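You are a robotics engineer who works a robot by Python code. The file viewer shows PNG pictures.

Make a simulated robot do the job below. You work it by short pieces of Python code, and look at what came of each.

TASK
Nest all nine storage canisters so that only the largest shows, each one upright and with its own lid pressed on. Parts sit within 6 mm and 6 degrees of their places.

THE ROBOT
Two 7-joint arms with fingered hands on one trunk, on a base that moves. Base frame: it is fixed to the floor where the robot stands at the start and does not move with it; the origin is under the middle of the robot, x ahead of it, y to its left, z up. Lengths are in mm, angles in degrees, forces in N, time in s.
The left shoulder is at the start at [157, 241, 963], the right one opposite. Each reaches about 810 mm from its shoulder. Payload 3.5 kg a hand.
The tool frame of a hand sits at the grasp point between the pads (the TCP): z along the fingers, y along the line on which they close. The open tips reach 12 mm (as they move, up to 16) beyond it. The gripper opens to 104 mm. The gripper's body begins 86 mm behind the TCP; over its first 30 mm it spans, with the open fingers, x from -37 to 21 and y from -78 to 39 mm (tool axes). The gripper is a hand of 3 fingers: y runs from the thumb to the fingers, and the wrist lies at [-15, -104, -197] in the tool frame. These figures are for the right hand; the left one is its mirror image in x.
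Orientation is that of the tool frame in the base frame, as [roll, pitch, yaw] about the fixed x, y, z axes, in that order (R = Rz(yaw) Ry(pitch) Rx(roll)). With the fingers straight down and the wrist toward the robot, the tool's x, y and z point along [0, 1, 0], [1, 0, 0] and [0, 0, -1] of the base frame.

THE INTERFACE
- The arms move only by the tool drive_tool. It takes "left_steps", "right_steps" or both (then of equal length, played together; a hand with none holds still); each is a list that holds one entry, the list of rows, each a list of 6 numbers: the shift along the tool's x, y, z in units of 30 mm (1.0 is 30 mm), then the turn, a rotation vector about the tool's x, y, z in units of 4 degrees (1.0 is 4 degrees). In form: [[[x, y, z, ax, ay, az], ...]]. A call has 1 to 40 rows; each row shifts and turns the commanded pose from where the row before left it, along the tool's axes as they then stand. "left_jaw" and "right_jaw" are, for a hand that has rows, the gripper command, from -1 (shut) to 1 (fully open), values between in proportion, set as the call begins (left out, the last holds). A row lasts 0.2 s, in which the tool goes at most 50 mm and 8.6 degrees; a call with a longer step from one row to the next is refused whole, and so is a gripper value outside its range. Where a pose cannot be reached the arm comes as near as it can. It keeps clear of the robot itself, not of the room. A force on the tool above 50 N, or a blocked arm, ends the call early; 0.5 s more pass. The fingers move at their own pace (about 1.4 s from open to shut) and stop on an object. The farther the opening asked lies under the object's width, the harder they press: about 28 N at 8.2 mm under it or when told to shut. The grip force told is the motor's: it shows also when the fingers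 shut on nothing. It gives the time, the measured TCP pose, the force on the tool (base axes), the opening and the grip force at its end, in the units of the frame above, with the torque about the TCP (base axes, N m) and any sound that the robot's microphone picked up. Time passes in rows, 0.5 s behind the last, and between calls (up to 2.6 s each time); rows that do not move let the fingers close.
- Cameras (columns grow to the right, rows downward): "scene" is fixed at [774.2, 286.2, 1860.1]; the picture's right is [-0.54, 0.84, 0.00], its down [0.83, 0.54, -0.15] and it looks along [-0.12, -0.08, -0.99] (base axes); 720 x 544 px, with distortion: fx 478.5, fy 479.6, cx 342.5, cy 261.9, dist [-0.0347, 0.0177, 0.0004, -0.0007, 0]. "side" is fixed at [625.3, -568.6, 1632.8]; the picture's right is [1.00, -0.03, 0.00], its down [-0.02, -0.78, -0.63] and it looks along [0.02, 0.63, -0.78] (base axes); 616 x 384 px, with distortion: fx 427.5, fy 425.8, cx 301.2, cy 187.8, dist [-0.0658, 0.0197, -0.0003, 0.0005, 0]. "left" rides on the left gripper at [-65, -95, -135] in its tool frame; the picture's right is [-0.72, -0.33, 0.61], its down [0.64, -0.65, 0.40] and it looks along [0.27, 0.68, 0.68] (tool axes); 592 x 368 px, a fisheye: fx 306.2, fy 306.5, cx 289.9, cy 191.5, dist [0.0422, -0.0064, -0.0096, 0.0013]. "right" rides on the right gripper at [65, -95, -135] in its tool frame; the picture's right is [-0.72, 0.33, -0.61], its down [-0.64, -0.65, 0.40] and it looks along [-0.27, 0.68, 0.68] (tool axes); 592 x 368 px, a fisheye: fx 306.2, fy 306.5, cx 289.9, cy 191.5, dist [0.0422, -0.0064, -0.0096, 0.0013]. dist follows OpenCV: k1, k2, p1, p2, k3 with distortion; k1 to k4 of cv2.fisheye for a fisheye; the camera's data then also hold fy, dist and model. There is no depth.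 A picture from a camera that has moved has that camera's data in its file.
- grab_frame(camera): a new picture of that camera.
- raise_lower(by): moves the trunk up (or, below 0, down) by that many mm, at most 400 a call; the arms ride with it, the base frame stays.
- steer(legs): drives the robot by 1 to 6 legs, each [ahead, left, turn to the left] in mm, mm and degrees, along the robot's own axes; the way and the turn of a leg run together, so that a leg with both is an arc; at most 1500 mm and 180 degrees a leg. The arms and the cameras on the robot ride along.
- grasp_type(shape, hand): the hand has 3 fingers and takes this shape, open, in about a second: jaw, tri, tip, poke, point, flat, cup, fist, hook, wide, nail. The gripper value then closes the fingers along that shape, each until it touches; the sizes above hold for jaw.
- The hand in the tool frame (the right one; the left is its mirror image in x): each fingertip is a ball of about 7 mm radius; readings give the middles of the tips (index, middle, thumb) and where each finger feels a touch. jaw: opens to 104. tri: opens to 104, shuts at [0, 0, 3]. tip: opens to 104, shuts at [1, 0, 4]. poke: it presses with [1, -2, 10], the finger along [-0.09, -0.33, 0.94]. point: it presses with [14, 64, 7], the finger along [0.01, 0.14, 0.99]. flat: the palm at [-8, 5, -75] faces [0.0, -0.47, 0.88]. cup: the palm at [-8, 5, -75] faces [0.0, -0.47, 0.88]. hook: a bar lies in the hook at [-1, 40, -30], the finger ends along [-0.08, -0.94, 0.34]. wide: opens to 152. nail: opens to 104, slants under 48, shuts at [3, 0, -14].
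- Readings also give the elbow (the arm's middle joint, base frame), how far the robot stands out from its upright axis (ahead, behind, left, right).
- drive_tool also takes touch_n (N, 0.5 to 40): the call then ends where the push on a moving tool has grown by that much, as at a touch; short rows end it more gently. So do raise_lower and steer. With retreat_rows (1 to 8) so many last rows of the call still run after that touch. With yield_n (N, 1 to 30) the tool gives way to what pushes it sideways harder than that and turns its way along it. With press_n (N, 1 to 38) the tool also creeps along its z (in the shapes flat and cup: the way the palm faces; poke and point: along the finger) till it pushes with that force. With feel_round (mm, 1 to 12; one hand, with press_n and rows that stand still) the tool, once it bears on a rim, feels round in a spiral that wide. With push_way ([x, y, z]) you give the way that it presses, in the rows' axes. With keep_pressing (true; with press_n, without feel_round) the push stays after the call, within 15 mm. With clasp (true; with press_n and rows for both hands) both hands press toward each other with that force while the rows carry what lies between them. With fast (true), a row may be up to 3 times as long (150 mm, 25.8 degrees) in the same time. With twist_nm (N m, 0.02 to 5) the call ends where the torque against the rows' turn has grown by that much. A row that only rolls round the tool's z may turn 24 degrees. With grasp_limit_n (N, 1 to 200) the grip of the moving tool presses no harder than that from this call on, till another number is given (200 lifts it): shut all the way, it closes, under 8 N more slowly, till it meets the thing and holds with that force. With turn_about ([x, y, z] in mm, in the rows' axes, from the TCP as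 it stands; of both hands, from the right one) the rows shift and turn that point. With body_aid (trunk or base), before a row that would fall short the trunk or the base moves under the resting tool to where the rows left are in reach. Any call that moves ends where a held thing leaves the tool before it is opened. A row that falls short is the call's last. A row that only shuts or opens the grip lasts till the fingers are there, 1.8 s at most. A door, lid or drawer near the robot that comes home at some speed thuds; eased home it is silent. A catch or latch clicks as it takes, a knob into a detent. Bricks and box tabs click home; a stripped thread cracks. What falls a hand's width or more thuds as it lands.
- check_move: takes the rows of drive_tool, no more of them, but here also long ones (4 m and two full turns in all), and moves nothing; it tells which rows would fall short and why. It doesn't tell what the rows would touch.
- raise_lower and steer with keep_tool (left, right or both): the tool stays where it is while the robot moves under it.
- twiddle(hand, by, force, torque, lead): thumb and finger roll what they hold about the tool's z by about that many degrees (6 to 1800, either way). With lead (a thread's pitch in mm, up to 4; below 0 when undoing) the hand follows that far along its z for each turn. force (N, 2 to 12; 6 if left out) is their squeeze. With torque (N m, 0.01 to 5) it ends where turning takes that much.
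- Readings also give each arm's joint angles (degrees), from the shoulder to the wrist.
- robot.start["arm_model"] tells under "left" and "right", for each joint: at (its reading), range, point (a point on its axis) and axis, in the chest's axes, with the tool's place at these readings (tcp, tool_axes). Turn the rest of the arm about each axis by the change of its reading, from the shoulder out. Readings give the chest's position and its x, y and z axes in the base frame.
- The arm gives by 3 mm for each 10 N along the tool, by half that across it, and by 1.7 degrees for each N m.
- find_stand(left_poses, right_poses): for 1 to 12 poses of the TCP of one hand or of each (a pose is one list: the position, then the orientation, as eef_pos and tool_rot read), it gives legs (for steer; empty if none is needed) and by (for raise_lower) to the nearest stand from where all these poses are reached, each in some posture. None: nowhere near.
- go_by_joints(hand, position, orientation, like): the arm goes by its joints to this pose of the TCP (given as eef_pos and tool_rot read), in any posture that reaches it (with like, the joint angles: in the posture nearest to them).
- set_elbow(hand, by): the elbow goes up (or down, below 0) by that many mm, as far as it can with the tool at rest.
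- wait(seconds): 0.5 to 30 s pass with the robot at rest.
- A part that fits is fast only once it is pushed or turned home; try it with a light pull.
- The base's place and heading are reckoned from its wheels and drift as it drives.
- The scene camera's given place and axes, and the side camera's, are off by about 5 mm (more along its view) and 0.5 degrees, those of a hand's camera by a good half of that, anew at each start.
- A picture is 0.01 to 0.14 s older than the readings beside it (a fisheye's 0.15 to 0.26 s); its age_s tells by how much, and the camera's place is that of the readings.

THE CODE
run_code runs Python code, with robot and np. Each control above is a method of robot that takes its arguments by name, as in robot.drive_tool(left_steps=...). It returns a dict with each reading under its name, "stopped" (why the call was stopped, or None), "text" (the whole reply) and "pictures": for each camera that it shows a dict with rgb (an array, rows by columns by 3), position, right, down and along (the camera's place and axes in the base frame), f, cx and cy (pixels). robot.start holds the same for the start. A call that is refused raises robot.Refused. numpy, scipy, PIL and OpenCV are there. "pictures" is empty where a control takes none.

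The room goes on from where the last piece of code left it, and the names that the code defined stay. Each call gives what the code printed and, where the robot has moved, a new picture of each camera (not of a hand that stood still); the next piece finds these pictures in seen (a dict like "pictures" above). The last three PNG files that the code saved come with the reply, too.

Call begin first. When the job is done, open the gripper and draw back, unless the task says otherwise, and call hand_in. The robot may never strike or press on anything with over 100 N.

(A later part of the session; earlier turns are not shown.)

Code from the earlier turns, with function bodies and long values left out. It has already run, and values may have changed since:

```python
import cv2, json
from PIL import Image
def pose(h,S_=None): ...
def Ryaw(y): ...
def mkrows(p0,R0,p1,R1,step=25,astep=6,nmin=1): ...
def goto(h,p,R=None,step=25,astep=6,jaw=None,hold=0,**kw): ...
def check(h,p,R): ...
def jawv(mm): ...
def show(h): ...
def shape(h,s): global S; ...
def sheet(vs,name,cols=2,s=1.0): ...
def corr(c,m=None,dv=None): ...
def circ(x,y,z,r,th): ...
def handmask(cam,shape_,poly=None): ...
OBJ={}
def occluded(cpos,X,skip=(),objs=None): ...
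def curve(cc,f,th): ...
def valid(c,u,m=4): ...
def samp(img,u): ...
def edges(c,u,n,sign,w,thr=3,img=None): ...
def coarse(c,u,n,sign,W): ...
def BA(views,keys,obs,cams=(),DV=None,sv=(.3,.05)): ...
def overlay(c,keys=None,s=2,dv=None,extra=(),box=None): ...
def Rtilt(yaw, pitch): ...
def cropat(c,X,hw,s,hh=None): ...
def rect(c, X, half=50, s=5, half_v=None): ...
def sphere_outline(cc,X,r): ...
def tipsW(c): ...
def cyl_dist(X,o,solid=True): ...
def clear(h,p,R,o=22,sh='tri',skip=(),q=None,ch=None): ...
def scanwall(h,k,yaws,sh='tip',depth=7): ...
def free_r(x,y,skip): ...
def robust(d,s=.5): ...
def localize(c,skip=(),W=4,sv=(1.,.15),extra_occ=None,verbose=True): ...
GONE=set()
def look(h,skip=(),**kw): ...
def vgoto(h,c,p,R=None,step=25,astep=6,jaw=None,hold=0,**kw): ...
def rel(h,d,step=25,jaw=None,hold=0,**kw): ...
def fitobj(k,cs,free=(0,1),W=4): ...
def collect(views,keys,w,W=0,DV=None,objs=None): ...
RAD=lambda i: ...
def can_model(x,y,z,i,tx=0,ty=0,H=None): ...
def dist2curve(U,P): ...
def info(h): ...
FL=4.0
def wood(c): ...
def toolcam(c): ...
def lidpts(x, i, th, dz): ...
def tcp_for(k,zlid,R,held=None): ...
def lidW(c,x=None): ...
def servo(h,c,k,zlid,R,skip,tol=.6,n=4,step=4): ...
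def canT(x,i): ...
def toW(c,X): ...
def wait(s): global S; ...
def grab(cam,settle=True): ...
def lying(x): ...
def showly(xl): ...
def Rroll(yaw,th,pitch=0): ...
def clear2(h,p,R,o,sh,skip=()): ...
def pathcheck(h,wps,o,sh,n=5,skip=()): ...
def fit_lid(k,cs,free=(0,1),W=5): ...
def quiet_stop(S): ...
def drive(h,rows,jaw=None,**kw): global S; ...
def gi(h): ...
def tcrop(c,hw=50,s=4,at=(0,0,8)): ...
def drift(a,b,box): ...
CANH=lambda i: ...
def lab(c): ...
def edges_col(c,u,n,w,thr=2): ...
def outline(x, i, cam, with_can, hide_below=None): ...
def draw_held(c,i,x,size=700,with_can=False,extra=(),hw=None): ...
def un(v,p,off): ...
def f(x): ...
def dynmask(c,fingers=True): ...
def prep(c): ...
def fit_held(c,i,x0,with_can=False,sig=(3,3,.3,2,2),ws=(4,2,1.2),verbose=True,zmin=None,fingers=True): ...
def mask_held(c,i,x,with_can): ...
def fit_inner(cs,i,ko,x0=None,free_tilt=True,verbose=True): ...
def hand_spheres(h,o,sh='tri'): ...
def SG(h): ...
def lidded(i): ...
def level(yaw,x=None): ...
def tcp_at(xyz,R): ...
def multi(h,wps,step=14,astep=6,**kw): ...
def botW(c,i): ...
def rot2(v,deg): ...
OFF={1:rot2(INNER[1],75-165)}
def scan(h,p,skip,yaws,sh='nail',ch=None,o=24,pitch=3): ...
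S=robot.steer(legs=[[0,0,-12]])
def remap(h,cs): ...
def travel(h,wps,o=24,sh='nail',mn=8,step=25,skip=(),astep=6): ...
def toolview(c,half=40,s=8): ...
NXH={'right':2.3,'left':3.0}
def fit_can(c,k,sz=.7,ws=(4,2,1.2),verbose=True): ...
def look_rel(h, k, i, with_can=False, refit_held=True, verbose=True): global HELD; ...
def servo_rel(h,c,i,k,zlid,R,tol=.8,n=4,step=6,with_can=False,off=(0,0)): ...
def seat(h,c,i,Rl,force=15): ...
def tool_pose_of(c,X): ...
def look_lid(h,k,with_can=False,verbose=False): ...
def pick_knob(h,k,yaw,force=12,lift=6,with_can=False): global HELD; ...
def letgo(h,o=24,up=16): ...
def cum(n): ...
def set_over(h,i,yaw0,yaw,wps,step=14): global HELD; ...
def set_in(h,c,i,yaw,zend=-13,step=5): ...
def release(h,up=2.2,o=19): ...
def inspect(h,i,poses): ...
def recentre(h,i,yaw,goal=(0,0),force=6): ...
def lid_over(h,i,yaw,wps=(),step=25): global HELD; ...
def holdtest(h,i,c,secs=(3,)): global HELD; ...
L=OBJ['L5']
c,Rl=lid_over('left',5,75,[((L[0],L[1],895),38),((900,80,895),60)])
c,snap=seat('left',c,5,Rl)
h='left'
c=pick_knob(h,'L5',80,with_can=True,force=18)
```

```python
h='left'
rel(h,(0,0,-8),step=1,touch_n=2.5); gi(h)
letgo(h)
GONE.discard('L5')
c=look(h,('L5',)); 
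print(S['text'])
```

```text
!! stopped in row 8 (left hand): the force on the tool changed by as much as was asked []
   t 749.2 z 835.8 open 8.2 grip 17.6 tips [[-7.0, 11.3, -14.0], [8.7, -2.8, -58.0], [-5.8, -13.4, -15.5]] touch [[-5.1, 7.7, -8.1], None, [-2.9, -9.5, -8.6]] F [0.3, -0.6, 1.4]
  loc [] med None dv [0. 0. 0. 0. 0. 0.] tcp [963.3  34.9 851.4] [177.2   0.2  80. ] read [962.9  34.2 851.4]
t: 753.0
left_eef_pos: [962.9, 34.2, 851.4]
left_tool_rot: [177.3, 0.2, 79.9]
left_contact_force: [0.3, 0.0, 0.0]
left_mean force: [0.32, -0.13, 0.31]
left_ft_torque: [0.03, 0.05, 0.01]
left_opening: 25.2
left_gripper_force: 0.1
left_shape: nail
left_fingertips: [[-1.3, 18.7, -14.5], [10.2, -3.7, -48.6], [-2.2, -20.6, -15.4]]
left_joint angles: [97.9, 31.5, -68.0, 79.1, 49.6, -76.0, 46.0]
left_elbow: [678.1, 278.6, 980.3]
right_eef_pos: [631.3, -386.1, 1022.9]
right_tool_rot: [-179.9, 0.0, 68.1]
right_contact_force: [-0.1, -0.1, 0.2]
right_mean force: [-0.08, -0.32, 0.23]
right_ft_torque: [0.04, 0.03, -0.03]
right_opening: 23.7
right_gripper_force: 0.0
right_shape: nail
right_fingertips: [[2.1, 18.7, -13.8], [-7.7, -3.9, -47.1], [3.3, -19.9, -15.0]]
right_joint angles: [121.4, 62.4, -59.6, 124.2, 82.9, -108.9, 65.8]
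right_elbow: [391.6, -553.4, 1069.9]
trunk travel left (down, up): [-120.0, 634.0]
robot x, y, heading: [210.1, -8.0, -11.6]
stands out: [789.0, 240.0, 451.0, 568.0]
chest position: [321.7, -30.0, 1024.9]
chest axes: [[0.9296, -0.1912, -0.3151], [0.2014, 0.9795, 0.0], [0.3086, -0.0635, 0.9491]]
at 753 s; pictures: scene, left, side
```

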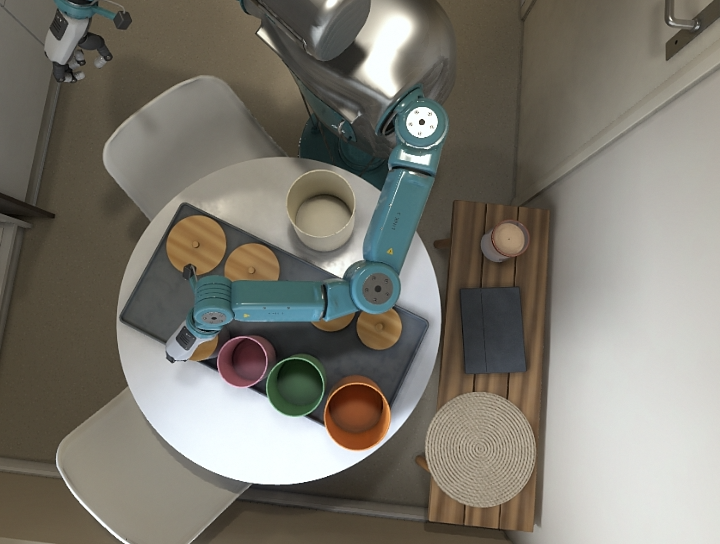

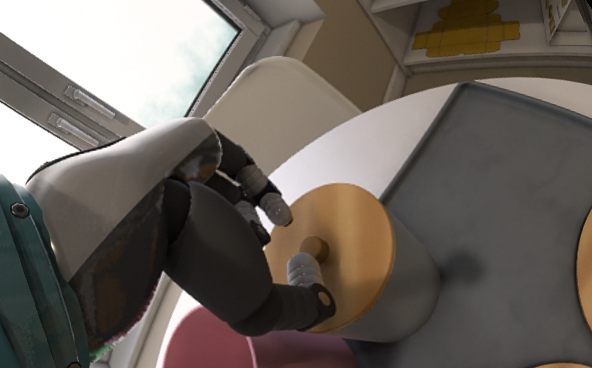

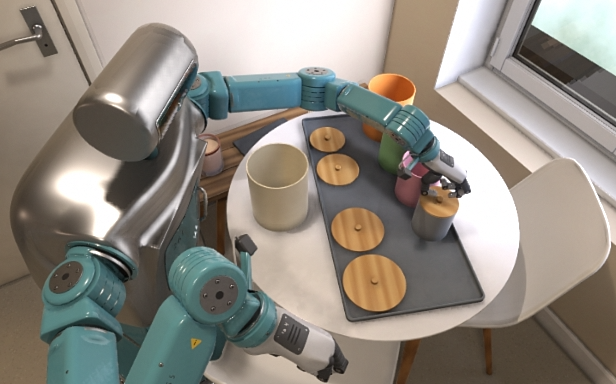

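```python
NXH['left']=3.0
c=pick_knob(h,'L5',80,with_can=True,force=16)
fr=holdtest(h,5,c)
```

```text
shift [-1.59  2.57 -0.09]
  pre [-0.53 -0.21 -4.18] shift [-1.78  2.37 -0.1 ]
   !! stopped in row 8 (left hand): the force on the tool changed by as much as was asked []
  touch: lid in tool [-2.5  -0.64 -4.65  3.03 -0.12] [None, None, [-0.1, -22.2, -7.7]]
   t 760.6 z 835.6 open 10.1 grip 16.1 tips [[-3.0, 11.7, -13.5], [8.6, -4.4, -54.8], [-2.6, -13.8, -15.4]] touch [[-3.0, 6.7, -9.5], None, [-2.1, -8.9, -10.0]] F [0.25, 0.23, 2.86]
  shut: lid in tool [-2.95 -0.44 -5.74  3.24  0.04]
   t 762.8 z 838.8 open 8.9 grip 15.9 tips [[-2.9, 10.7, -12.5], [7.4, -2.8, -58.2], [-2.5, -13.7, -15.1]] touch [[-3.2, 5.7, -11.0], None, [-2.6, -9.3, -9.4]] F [-0.19, 0.21, -2.93]
  held [-4.06 -0.47 -5.26  3.36  0.7 ] bottom [-2.8 -6.5 98.2] n 201 of 212 med 0.17
   t 765.9 z 838.7 open 8.9 grip 15.9 tips [[-2.9, 10.7, -12.5], [7.4, -2.8, -58.2], [-2.5, -13.7, -15.1]] touch [[-3.7, 6.5, -10.0], None, [-2.6, -9.1, -9.5]] F [0.09, -0.16, -3.08]
  held [-4.   -0.32 -4.78  3.44  0.44] bottom [-3.2 -6.5 98.6] n 189 of 212 med 0.17
at 766 s; pictures: scene, left, side, a.png
```

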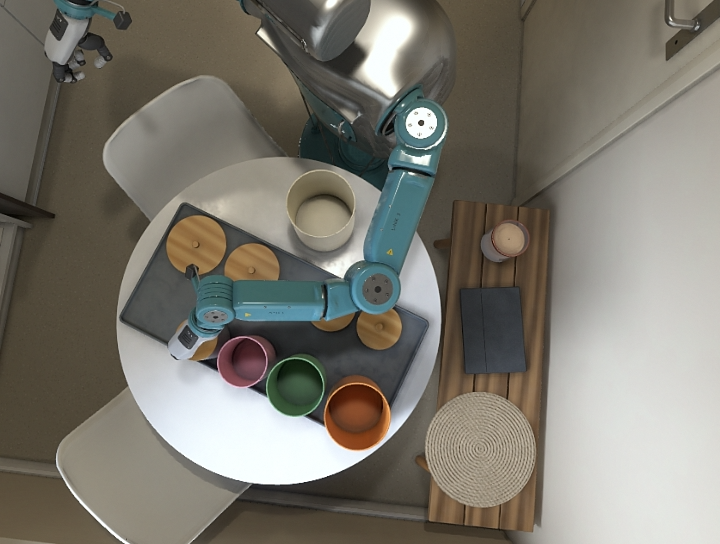

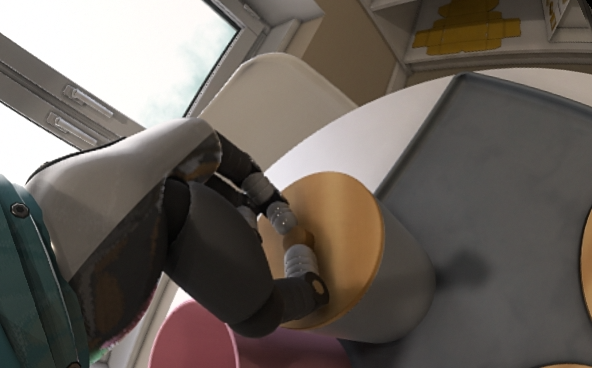

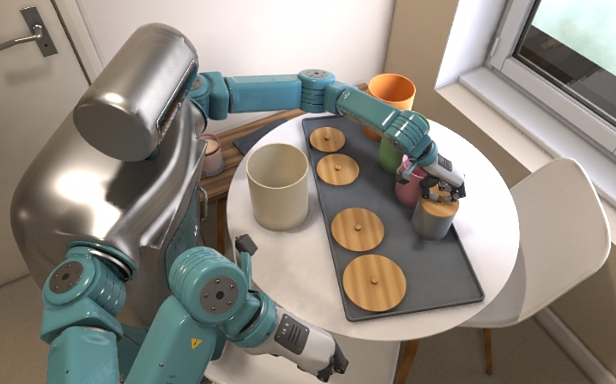

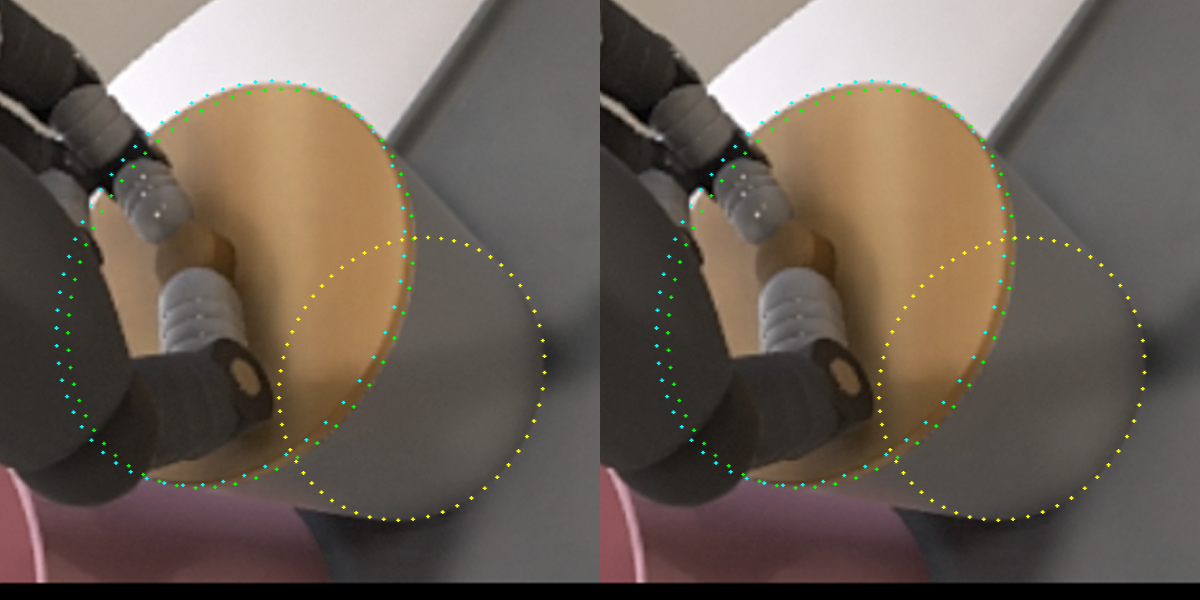

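```python
fr2=holdtest(h,5,fr[-1],secs=(3,))
def flow(a,b,box):
    x0,y0,x1,y1=box
    A=cv2.cvtColor(a['rgb'],cv2.COLOR_RGB2GRAY)[y0:y1,x0:x1].astype(np.float32); B=cv2.cvtColor(b['rgb'],cv2.COLOR_RGB2GRAY)[y0:y1,x0:x1].astype(np.float32)
    M=np.eye(2,3,dtype=np.float32)
    cc,M=cv2.findTransformECC(A,B,M,cv2.MOTION_TRANSLATION,(3,50,1e-5),None,3); return M[:,2].round(2)
for a,b in ((fr[0],fr[1]),(fr[1],fr2[1])):
    print('lid',flow(a,b,(305,162,390,240)),'knob',flow(a,b,(295,222,322,252)))
```

```text
t 768.9 z 838.7 open 8.6 grip 16.0 tips [[-2.9, 10.7, -12.5], [8.6, -2.1, -58.1], [-2.5, -13.7, -15.1]] touch [[-2.9, 7.6, -10.3], None, [-3.0, -8.5, -9.4]] F [0.02, -0.03, -3.2]
  held [-3.88  0.03 -4.28  4.33  0.48] bottom [-3.  -7.8 99. ] n 196 of 208 med 0.13
lid [ 0.09 -0.04] knob [ 0.   -0.01]
lid [-0.09  0.15] knob [-0.32 -0.54]
at 769 s; pictures: scene, side, a.png
```

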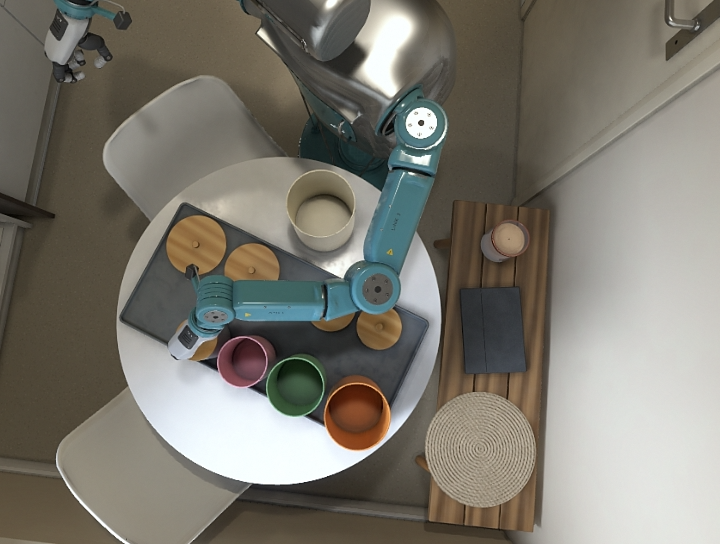

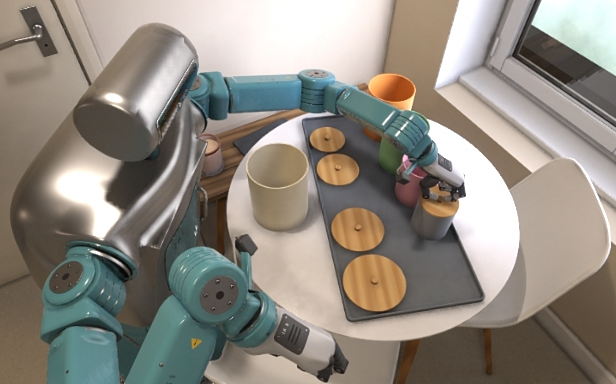

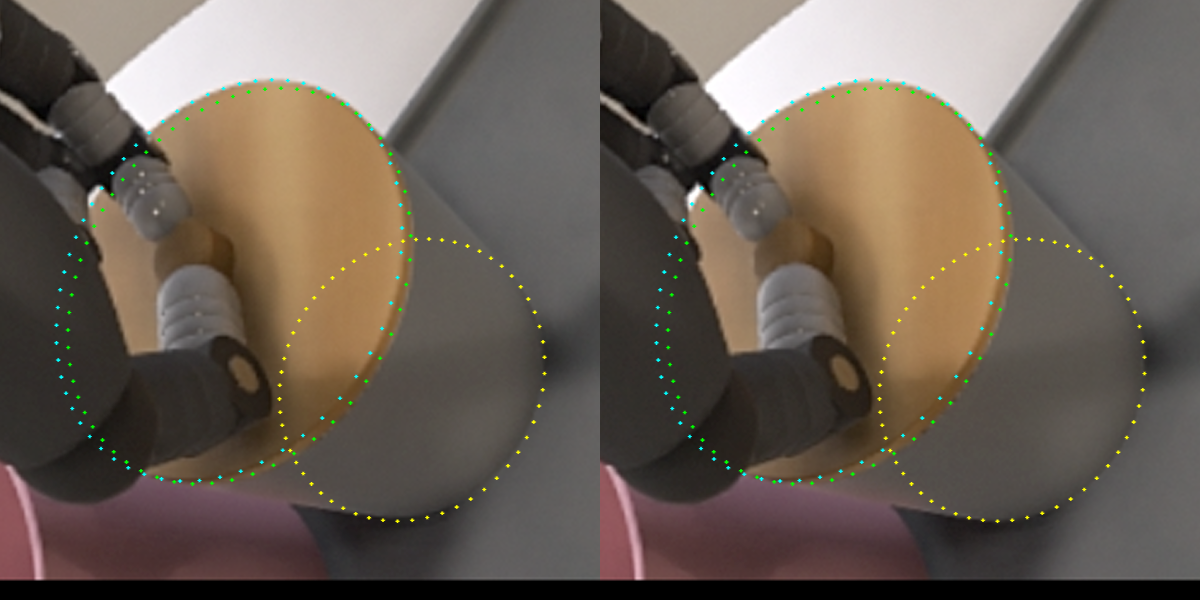

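```python
HELD=np.array([-4.0,-0.3,-5.2,3.3,0.4])
o=OBJ['C6']; p=OBJ['L5']; H=FL+CANH(5)
c=set_over('left',5,80,85,[((p[0]+2,p[1]-4,o[2]+10+H),80)])
```

```text
[((57.1, 'C6', 0), 0), ((89.0, 'C9', 0), 0)] ['every row is in reach']
   t 772.9 z 964.5 open 8.2 grip 16.1 tips [[-2.9, 10.7, -12.5], [8.6, -2.1, -58.1], [-2.5, -13.7, -15.1]] touch [[-2.7, 7.2, -10.7], None, [-2.7, -8.6, -9.9]] F [-0.2, 0.2, -3.6]
  held [-3.84 -0.08 -4.54  4.04  1.  ] bottom [-2.  -7.4 98.8] n 205 of 209 med 0.2
  can C6 moved [ 1.02 -0.9   0.05] n 190 42 med 0.2
  top [ -0.1   0.3 114.4] bottom [-2.3  1.5 10.9]
at 773 s; pictures: scene, left, side, a.png
```

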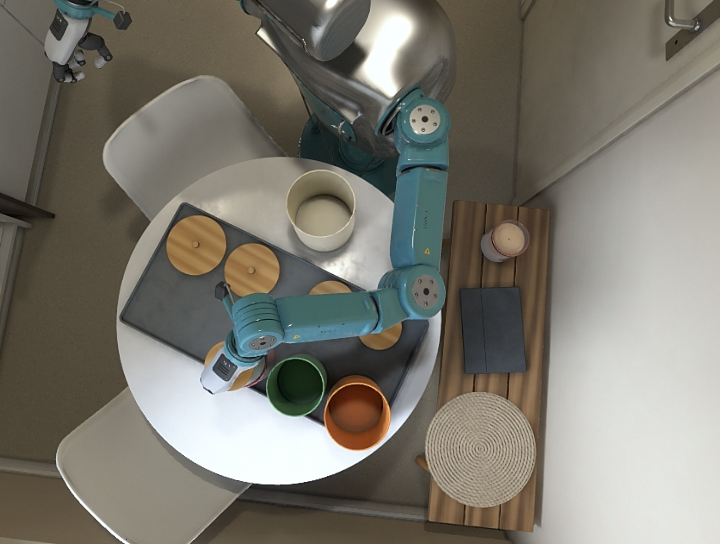

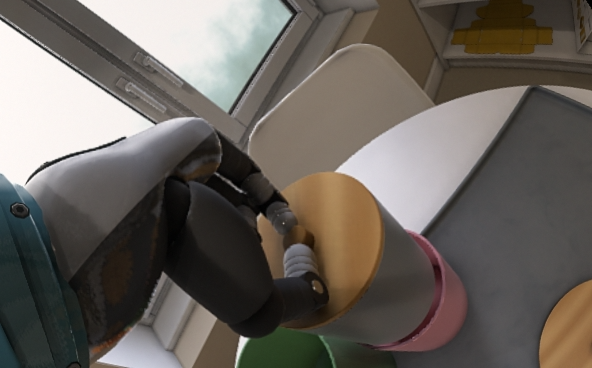

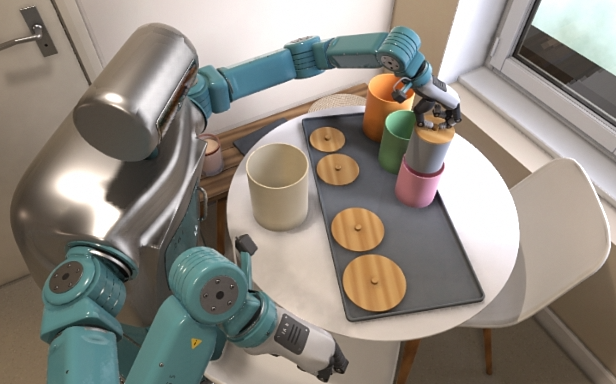

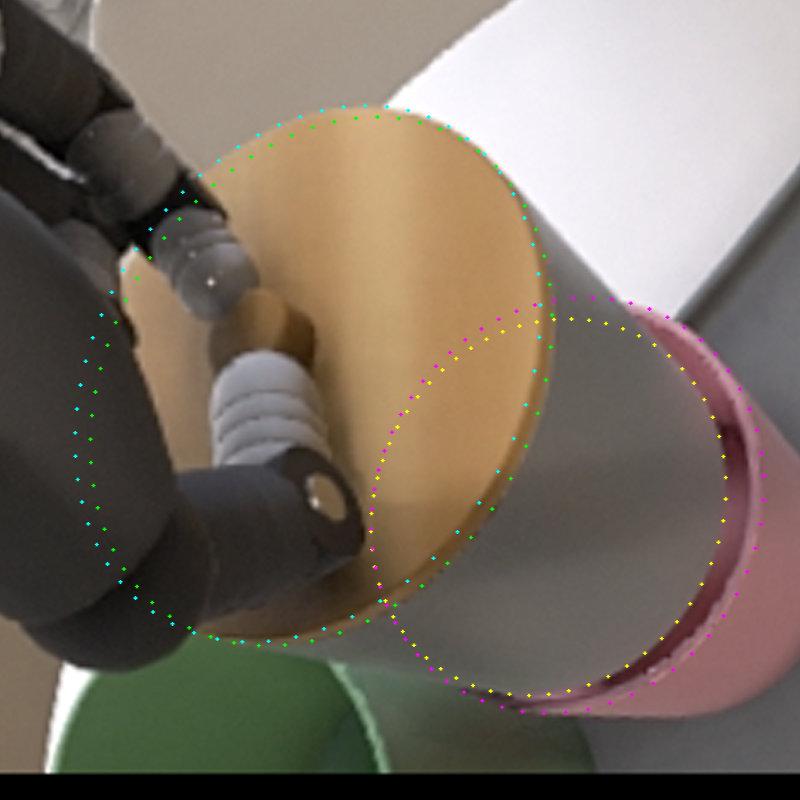

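```python
c=set_in('left',c,5,85)
print(S['text'][:520])
```

```text
aim offset [-1.  -0.2]
  held [-3.73  0.04 -4.09  4.18  1.39] bottom [-1.2 -7.5 99.2] n 204 of 209 med 0.14
  can C6 moved [ 0.25 -1.06  0.08] n 190 41 med 0.16
  bottom [0.4 0.4 5. ]
  top [-1.2 -1.8  6.4]
   !! stopped in row 19 (left hand): the force on the tool changed by as much as was asked []
   t 785.9 z 840.2 open 8.3 grip 16.1 tips [[-2.9, 10.7, -12.5], [8.6, -2.1, -58.1], [-3.0, -13.7, -14.8]] touch [[-3.2, 6.3, -10.6], None, [-4.7, -8.8, -10.6]] F [0.3, 0.8, -2.3]
  top [-1.   0.6 -9.9]
t: 786.4
left_eef_pos: [944.3, 145.7, 839.8]
left_tool_rot: [176.1, 1.1, 85.3]
left_contact_force: [-0.3, -0.3, -1.2]
left_mean force: [0.11, -0.4, -2.47]
left_ft_torque: [-0.02, 0.02, -0.01]
left_opening: 8.4
left_gripper_force: 15.6
left_shape: nail
left_fingertips: [[-2.9, 10.7, -12.5], [8.6, -2.1, -58.1], [-3.0, -13.7, -14.8]]
left_touch: [[-3.5, 7.4, -9.4], -, [-3.3, -9.8, -10.2]]
left_joint angles: [91.4, 49.8, -63.7, 93.3, 50.7, -74.4, 47.6]
left_elbow: [633.2, 367.6, 967.3]
right_eef_pos: [630.7, -383.9, 10
at 786 s; pictures: scene, left, side
```

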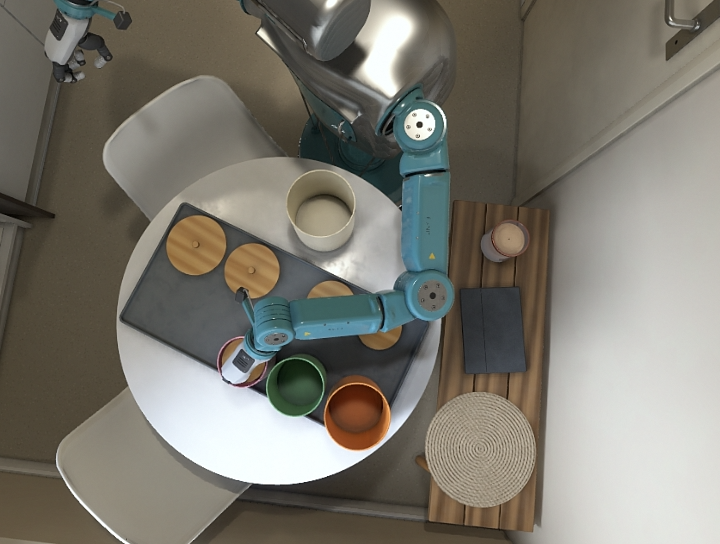

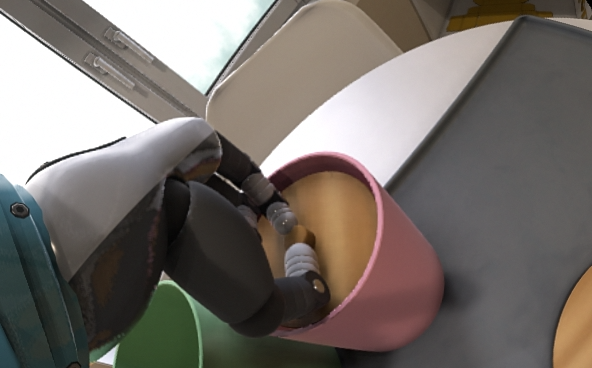

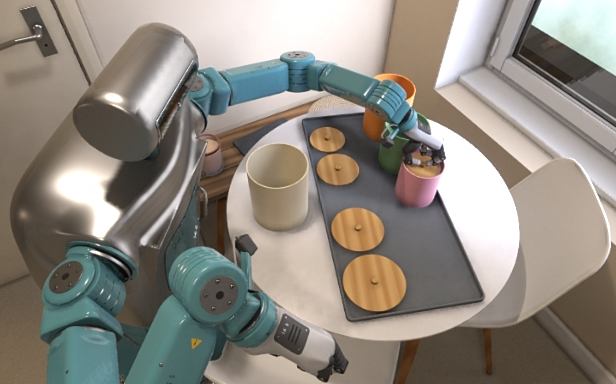

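```python
def inspect(h,i,poses):
    k='C%d'%(i+1); cs=[]
    for p,y in poses:
        m,ok=pathcheck(h,[(p,y)],24,'nail',n=3)
        if ok and m>8:
            goto(h,p,y); v=look(h,(k,))
            if np.abs(v['dv']).sum()>0: cs.append(v)
    OBJ[k]=fitobj(k,cs); OBJ[k]=fitobj(k,cs); x=fit_inner(cs,i,k); OFF[i]=x[:2]-OBJ[k][:2]; print('  cumulative',{j:v.round(1).tolist() for j,v in cum(i+1).items()}); return cs
release('left',up=0); cs=inspect('left',5,[((925,190,945),70),((915,190,945),45)])
```

```text
t 788.0 z 839.8 open 20.6 grip 0.0 tips [[-3.5, 16.1, -12.4], [8.6, -2.1, -58.1], [-2.4, -20.7, -14.8]] touch [None, None, [-1.5, -49.6, -18.7]] F [0.66, 0.01, -0.09]
[((52.7, 'C7', 0), 0)] ['every row is in reach']
  loc ['C7', 'L8', 'L9'] med 0.14 dv [-0.12  1.13 -0.72  0.05 -0.09 -0.06] tcp [923.  190.  944.3] [-180.    -0.4   69.9] read [923.9 189.  943.4]
[((79.7, 'C7', 0), 0)] ['every row is in reach']
  loc ['C7', 'L7', 'L8', 'L9'] med 0.11 dv [-0.44  0.66 -0.85  0.01 -0.04  0.02] tcp [914.6 190.6 946. ] [179.8   0.5  44.9] read [915.6 189.8 946.1]
  fit C6 [942.14 141.83 854.48  49.93  52.38] was [943.92 141.89 854.48] n 177 med 0.19
  fit C6 [942.14 141.83 854.48  49.93  52.38] was [942.14 141.83 854.48] n 177 med 0.19
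  inner 5 offset [ -1.97  -0.67 -11.37] tilt [0.1 0.8] n 205 med 0.12
  cumulative {6: [0.0, 0.0], 5: [-2.0, -0.7], 4: [0.0, -2.3], 3: [-2.2, -1.3], 2: [-1.3, 1.6], 1: [1.2, -0.5]}
at 794 s; pictures: scene, left, side, inner.png
```

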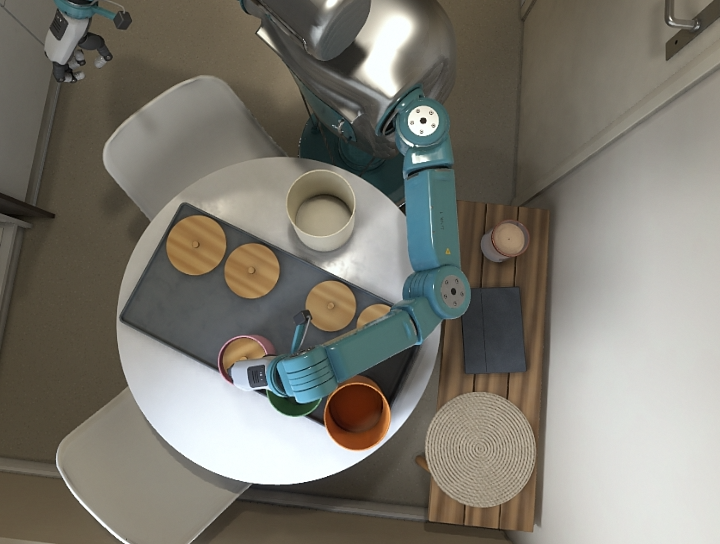

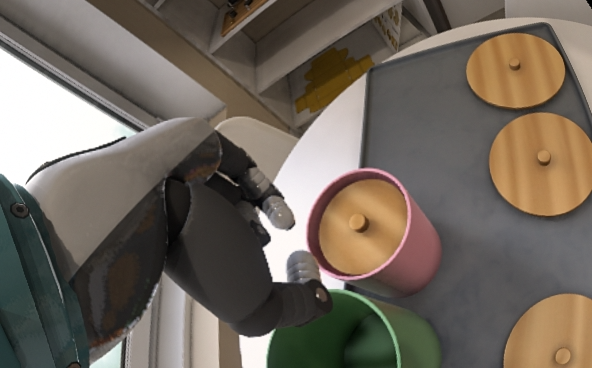

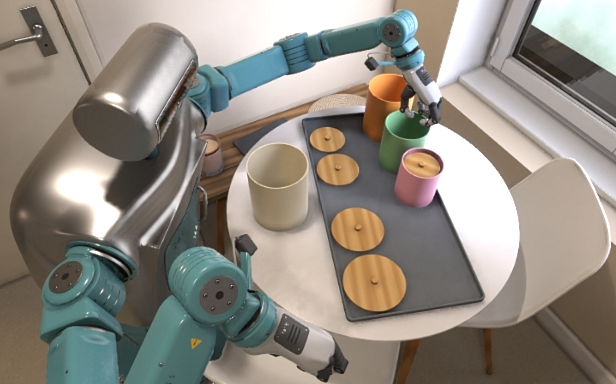

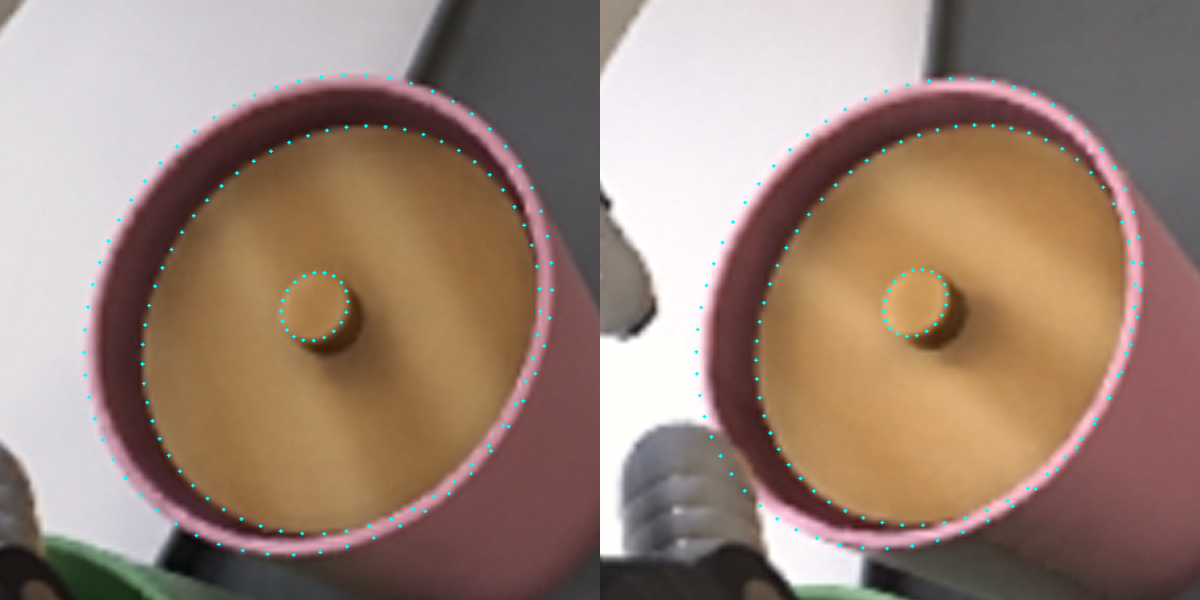

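```python
h='left'; yaw=55; R=Rtilt(yaw,3); L=OBJ['L6']; print(L, GONE)
travel(h,[((800,290,945),50),((L[0],L[1],900),R),((L[0],L[1],830),R)])
c=look(h); vgoto(h,c,L[:3]+[0,0,45],R,step=8,touch_n=2); print(S['stopped'])
c=look(h)
NXH['left']=2.8
c=pick_knob(h,'L6',yaw)
Image.fromarray(draw_held(c,6,HELD,700,False)).save('a.png')
```

```text
[722.30447972 345.33435266 743.41423807  52.28349068] {'L1', 'C3', 'C5', 'L3', 'C4', 'C2', 'C1', 'L2', 'L5', 'L4'}
[((80.4, 'C7', 0), 0), ((89.7, 'C7', 0), 0), ((89.2, 'C8', 0), 0)] ['every row is in reach']
  loc ['C6', 'C7', 'L6', 'L7', 'L8'] med 0.12 dv [ 1.    0.64 -1.07 -0.17  0.06  0.01] tcp [719.9 346.1 830.5] [177.    0.4  55. ] read [720.9 345.  830. ]
None
  loc ['C6', 'C7', 'L6', 'L7', 'L8'] med 0.13 dv [ 1.32  0.46 -1.85 -0.06 -0.08 -0.01] tcp [720.5 344.6 788.2] [176.8  -0.1  55. ] read [722.1 343.6 786.6]
  shift [-0.96 -0.1  -0.03]
  pre [ 0.23  0.71 -3.69] shift [-0.32 -0.12 -0.  ]
   !! stopped in row 6 (left hand): the force on the tool changed by as much as was asked []
  touch: lid in tool [-3.09 -1.59 -4.59  3.14  0.11] None
   t 810.7 z 738.1 open 10.1 grip 11.9 tips [[-3.9, 10.9, -14.5], [8.0, -4.1, -56.1], [-2.6, -13.1, -14.8]] touch [[-3.2, 7.7, -9.9], None, [-2.7, -9.1, -9.7]] F [-0.25, 1.01, 2.9]
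  shut: lid in tool [-3.99  0.36 -4.64  3.09  0.09]
   t 812.8 z 743.5 open 9.6 grip 11.9 tips [[-3.7, 11.2, -13.5], [7.5, -2.9, -58.1], [-2.6, -13.1, -14.8]] touch [[-3.9, 7.1, -9.6], None, [-3.6, -10.0, -10.6]] F [0.24, 0.08, -0.06]
  held [-4.14 -0.07 -4.47  3.17 -1.02] bottom  n 75 of 78 med 0.15
at 813 s; pictures: scene, left, side, a.png
```

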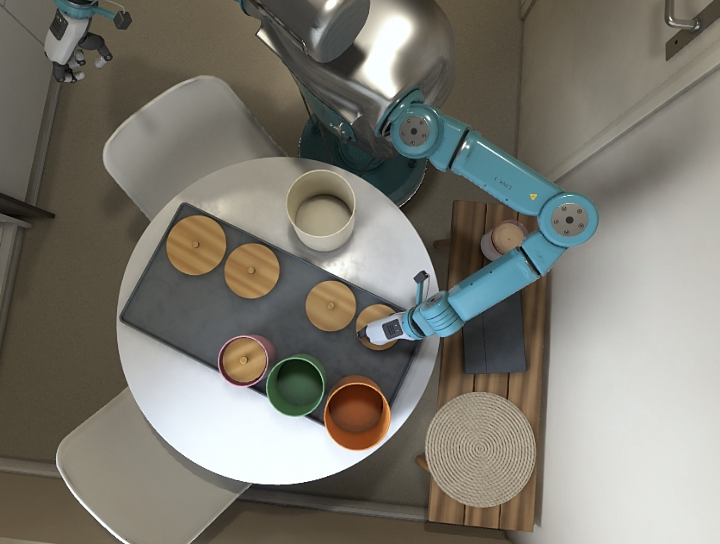

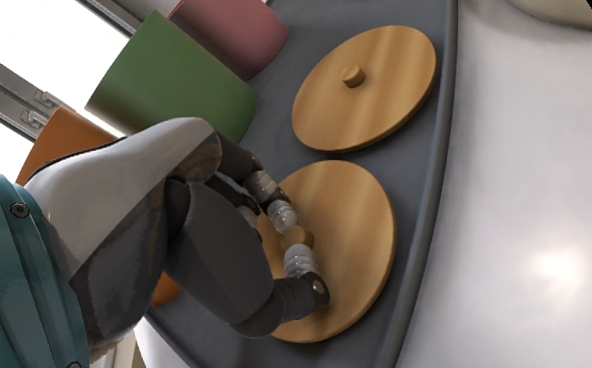

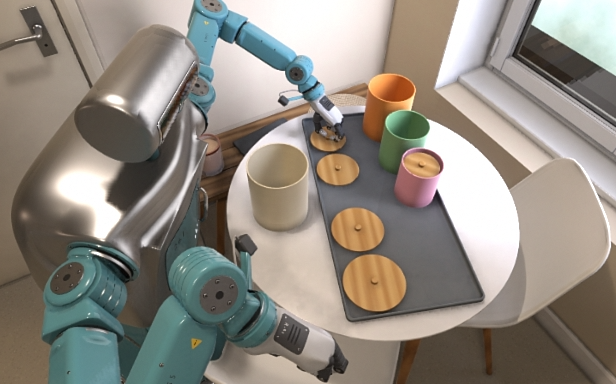

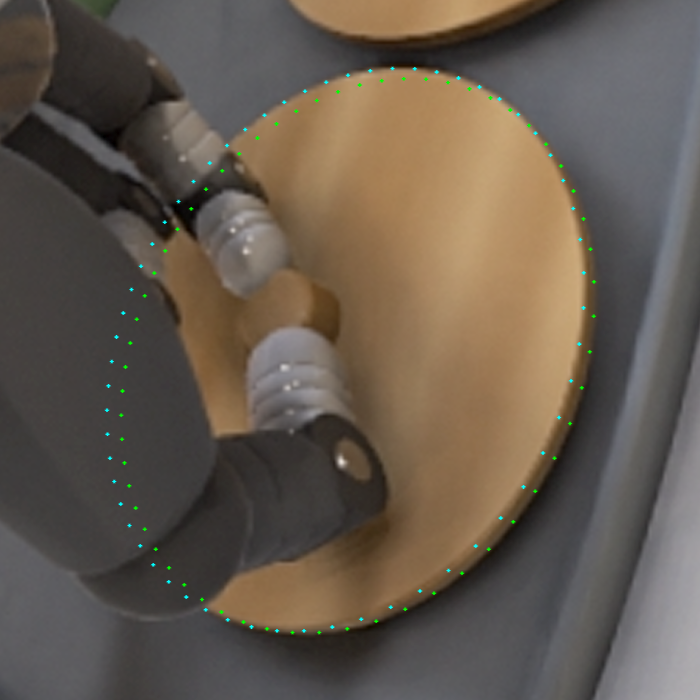

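```python
L=OBJ['L6']
c,Rl=lid_over('left',6,80,[((L[0],L[1],915),55),((860,200,915),70)])
```

```text
[((74.9, 'C8', 0), 0), ((50.8, 'C7', 0), 0), ((41.2, 'C7', 0), 0)] ['every row is in reach']
   t 817.3 z 873.9 open 9.5 grip 12.1 tips [[-3.7, 11.2, -13.5], [7.5, -2.9, -58.1], [-2.6, -13.1, -14.8]] touch [[-4.4, 6.8, -10.7], None, [-3.4, -9.2, -11.1]] F [-0.4, 0.2, 0.0]
  held [-4.24 -0.24 -4.36  3.42 -1.31] bottom  n 77 of 78 med 0.08
  can C6 moved [-0.66 -0.31  0.02] n 182 0 med 0.11
  err [-0.21 -0.98  0.56] rot [176.8  -0.9  80.1]
  err [ 0.36  0.23 -1.66] rot [176.5  -1.2  80.1]
   t 820.5 z 860.2 open 9.5 grip 12.1 tips [[-3.7, 11.2, -13.5], [7.5, -2.9, -58.1], [-2.6, -13.1, -14.8]] touch [[-4.4, 7.3, -10.7], None, [-4.1, -8.7, -10.8]] F [0.18, 0.32, -0.24]
at 821 s; pictures: scene, left, side, b.png
```

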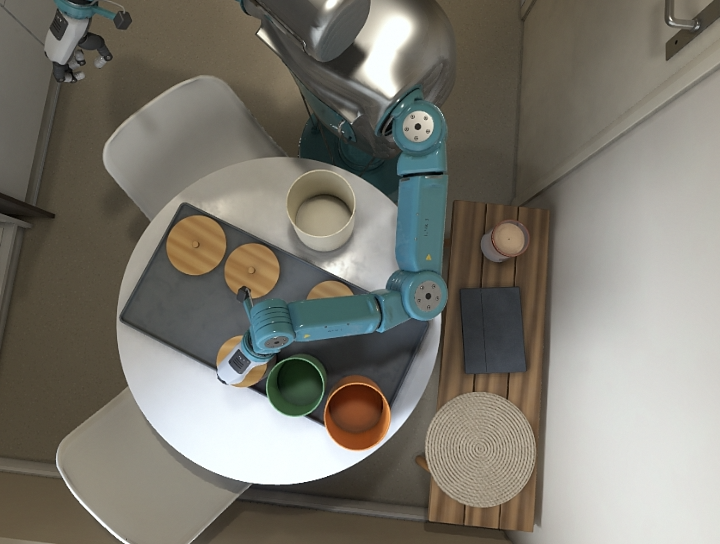

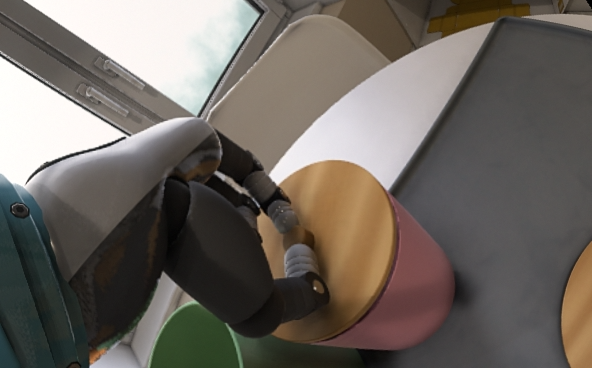

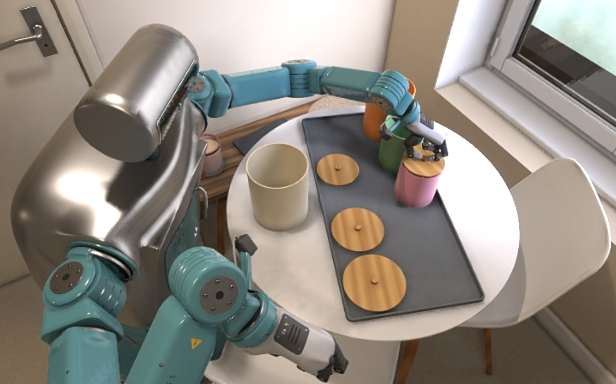

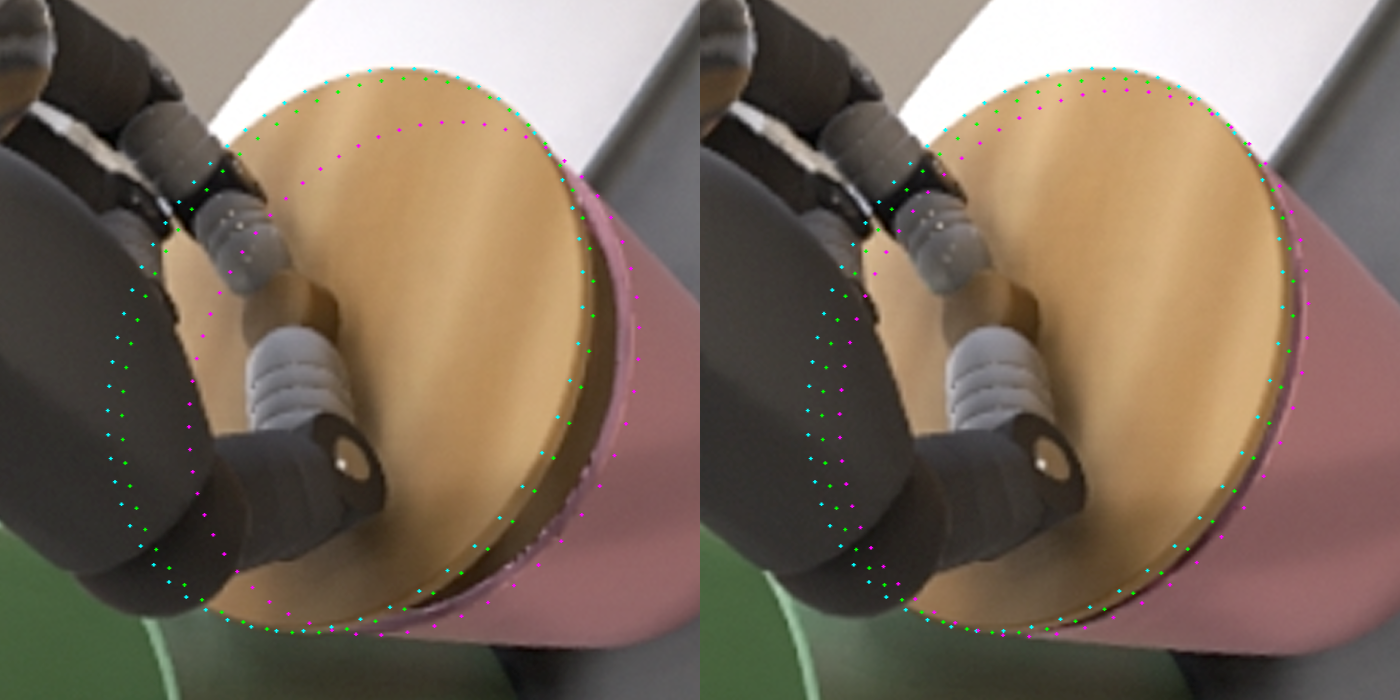

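```python
c,snap=seat('left',c,6,Rl); print(snap); print(S['text'][:400])
```

```text
!! stopped in row 6 (left hand): the force on the tool changed by as much as was asked []
  can C6 moved [ 0.06 -0.34  0.03] n 161 0 med 0.25
  touch: lid-rim [ 0.34 -1.4   6.12]
   t 822.9 z 855.8 open 9.5 grip 12.3 tips [[-3.7, 11.2, -13.5], [7.5, -2.9, -58.1], [-2.6, -13.1, -14.8]] touch [[-4.4, 6.4, -10.7], None, [-3.2, -9.2, -11.0]] F [0.05, 0.77, 0.66]
   !!  ['heard: snap']
   t 825.0 z 852.3 open 10.9 grip 12.3 tips [[-4.5, 12.5, -14.8], [8.0, -2.8, -57.8], [-1.2, -14.1, -16.2]] touch [[-3.7, 7.2, -10.4], None, [-2.7, -10.2, -10.2]] F [-2.65, 2.87, 11.8]
  can C6 moved [ 1.28 -2.39 -0.04] n 155 0 med 0.13
  pressed: lid-rim [-0.04  0.22  1.66] snap True
True
t: 825.6
left_eef_pos: [945.7, 144.7, 852.3]
left_tool_rot: [176.0, -1.7, 80.2]
left_contact_force: [-2.4, 3.4, 13.6]
left_mean force: [-2.88, 3.02, 13.86]
left_ft_torque: [-0.06, 0.03, 0.02]
left_opening: 10.9
left_gripper_force: 11.6
left_shape: nail
left_fingertips: [[-4.5, 12.5, -14.8], [8.0, -2.8, -57.8], [-1.2, -14.1, -16.2]]
left_touch: [[-3.8, 6.7, -8.9], -, [-1.8, -9.3, -10.1]]
left_joint
at 826 s; pictures: scene, left, side, a.png
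```

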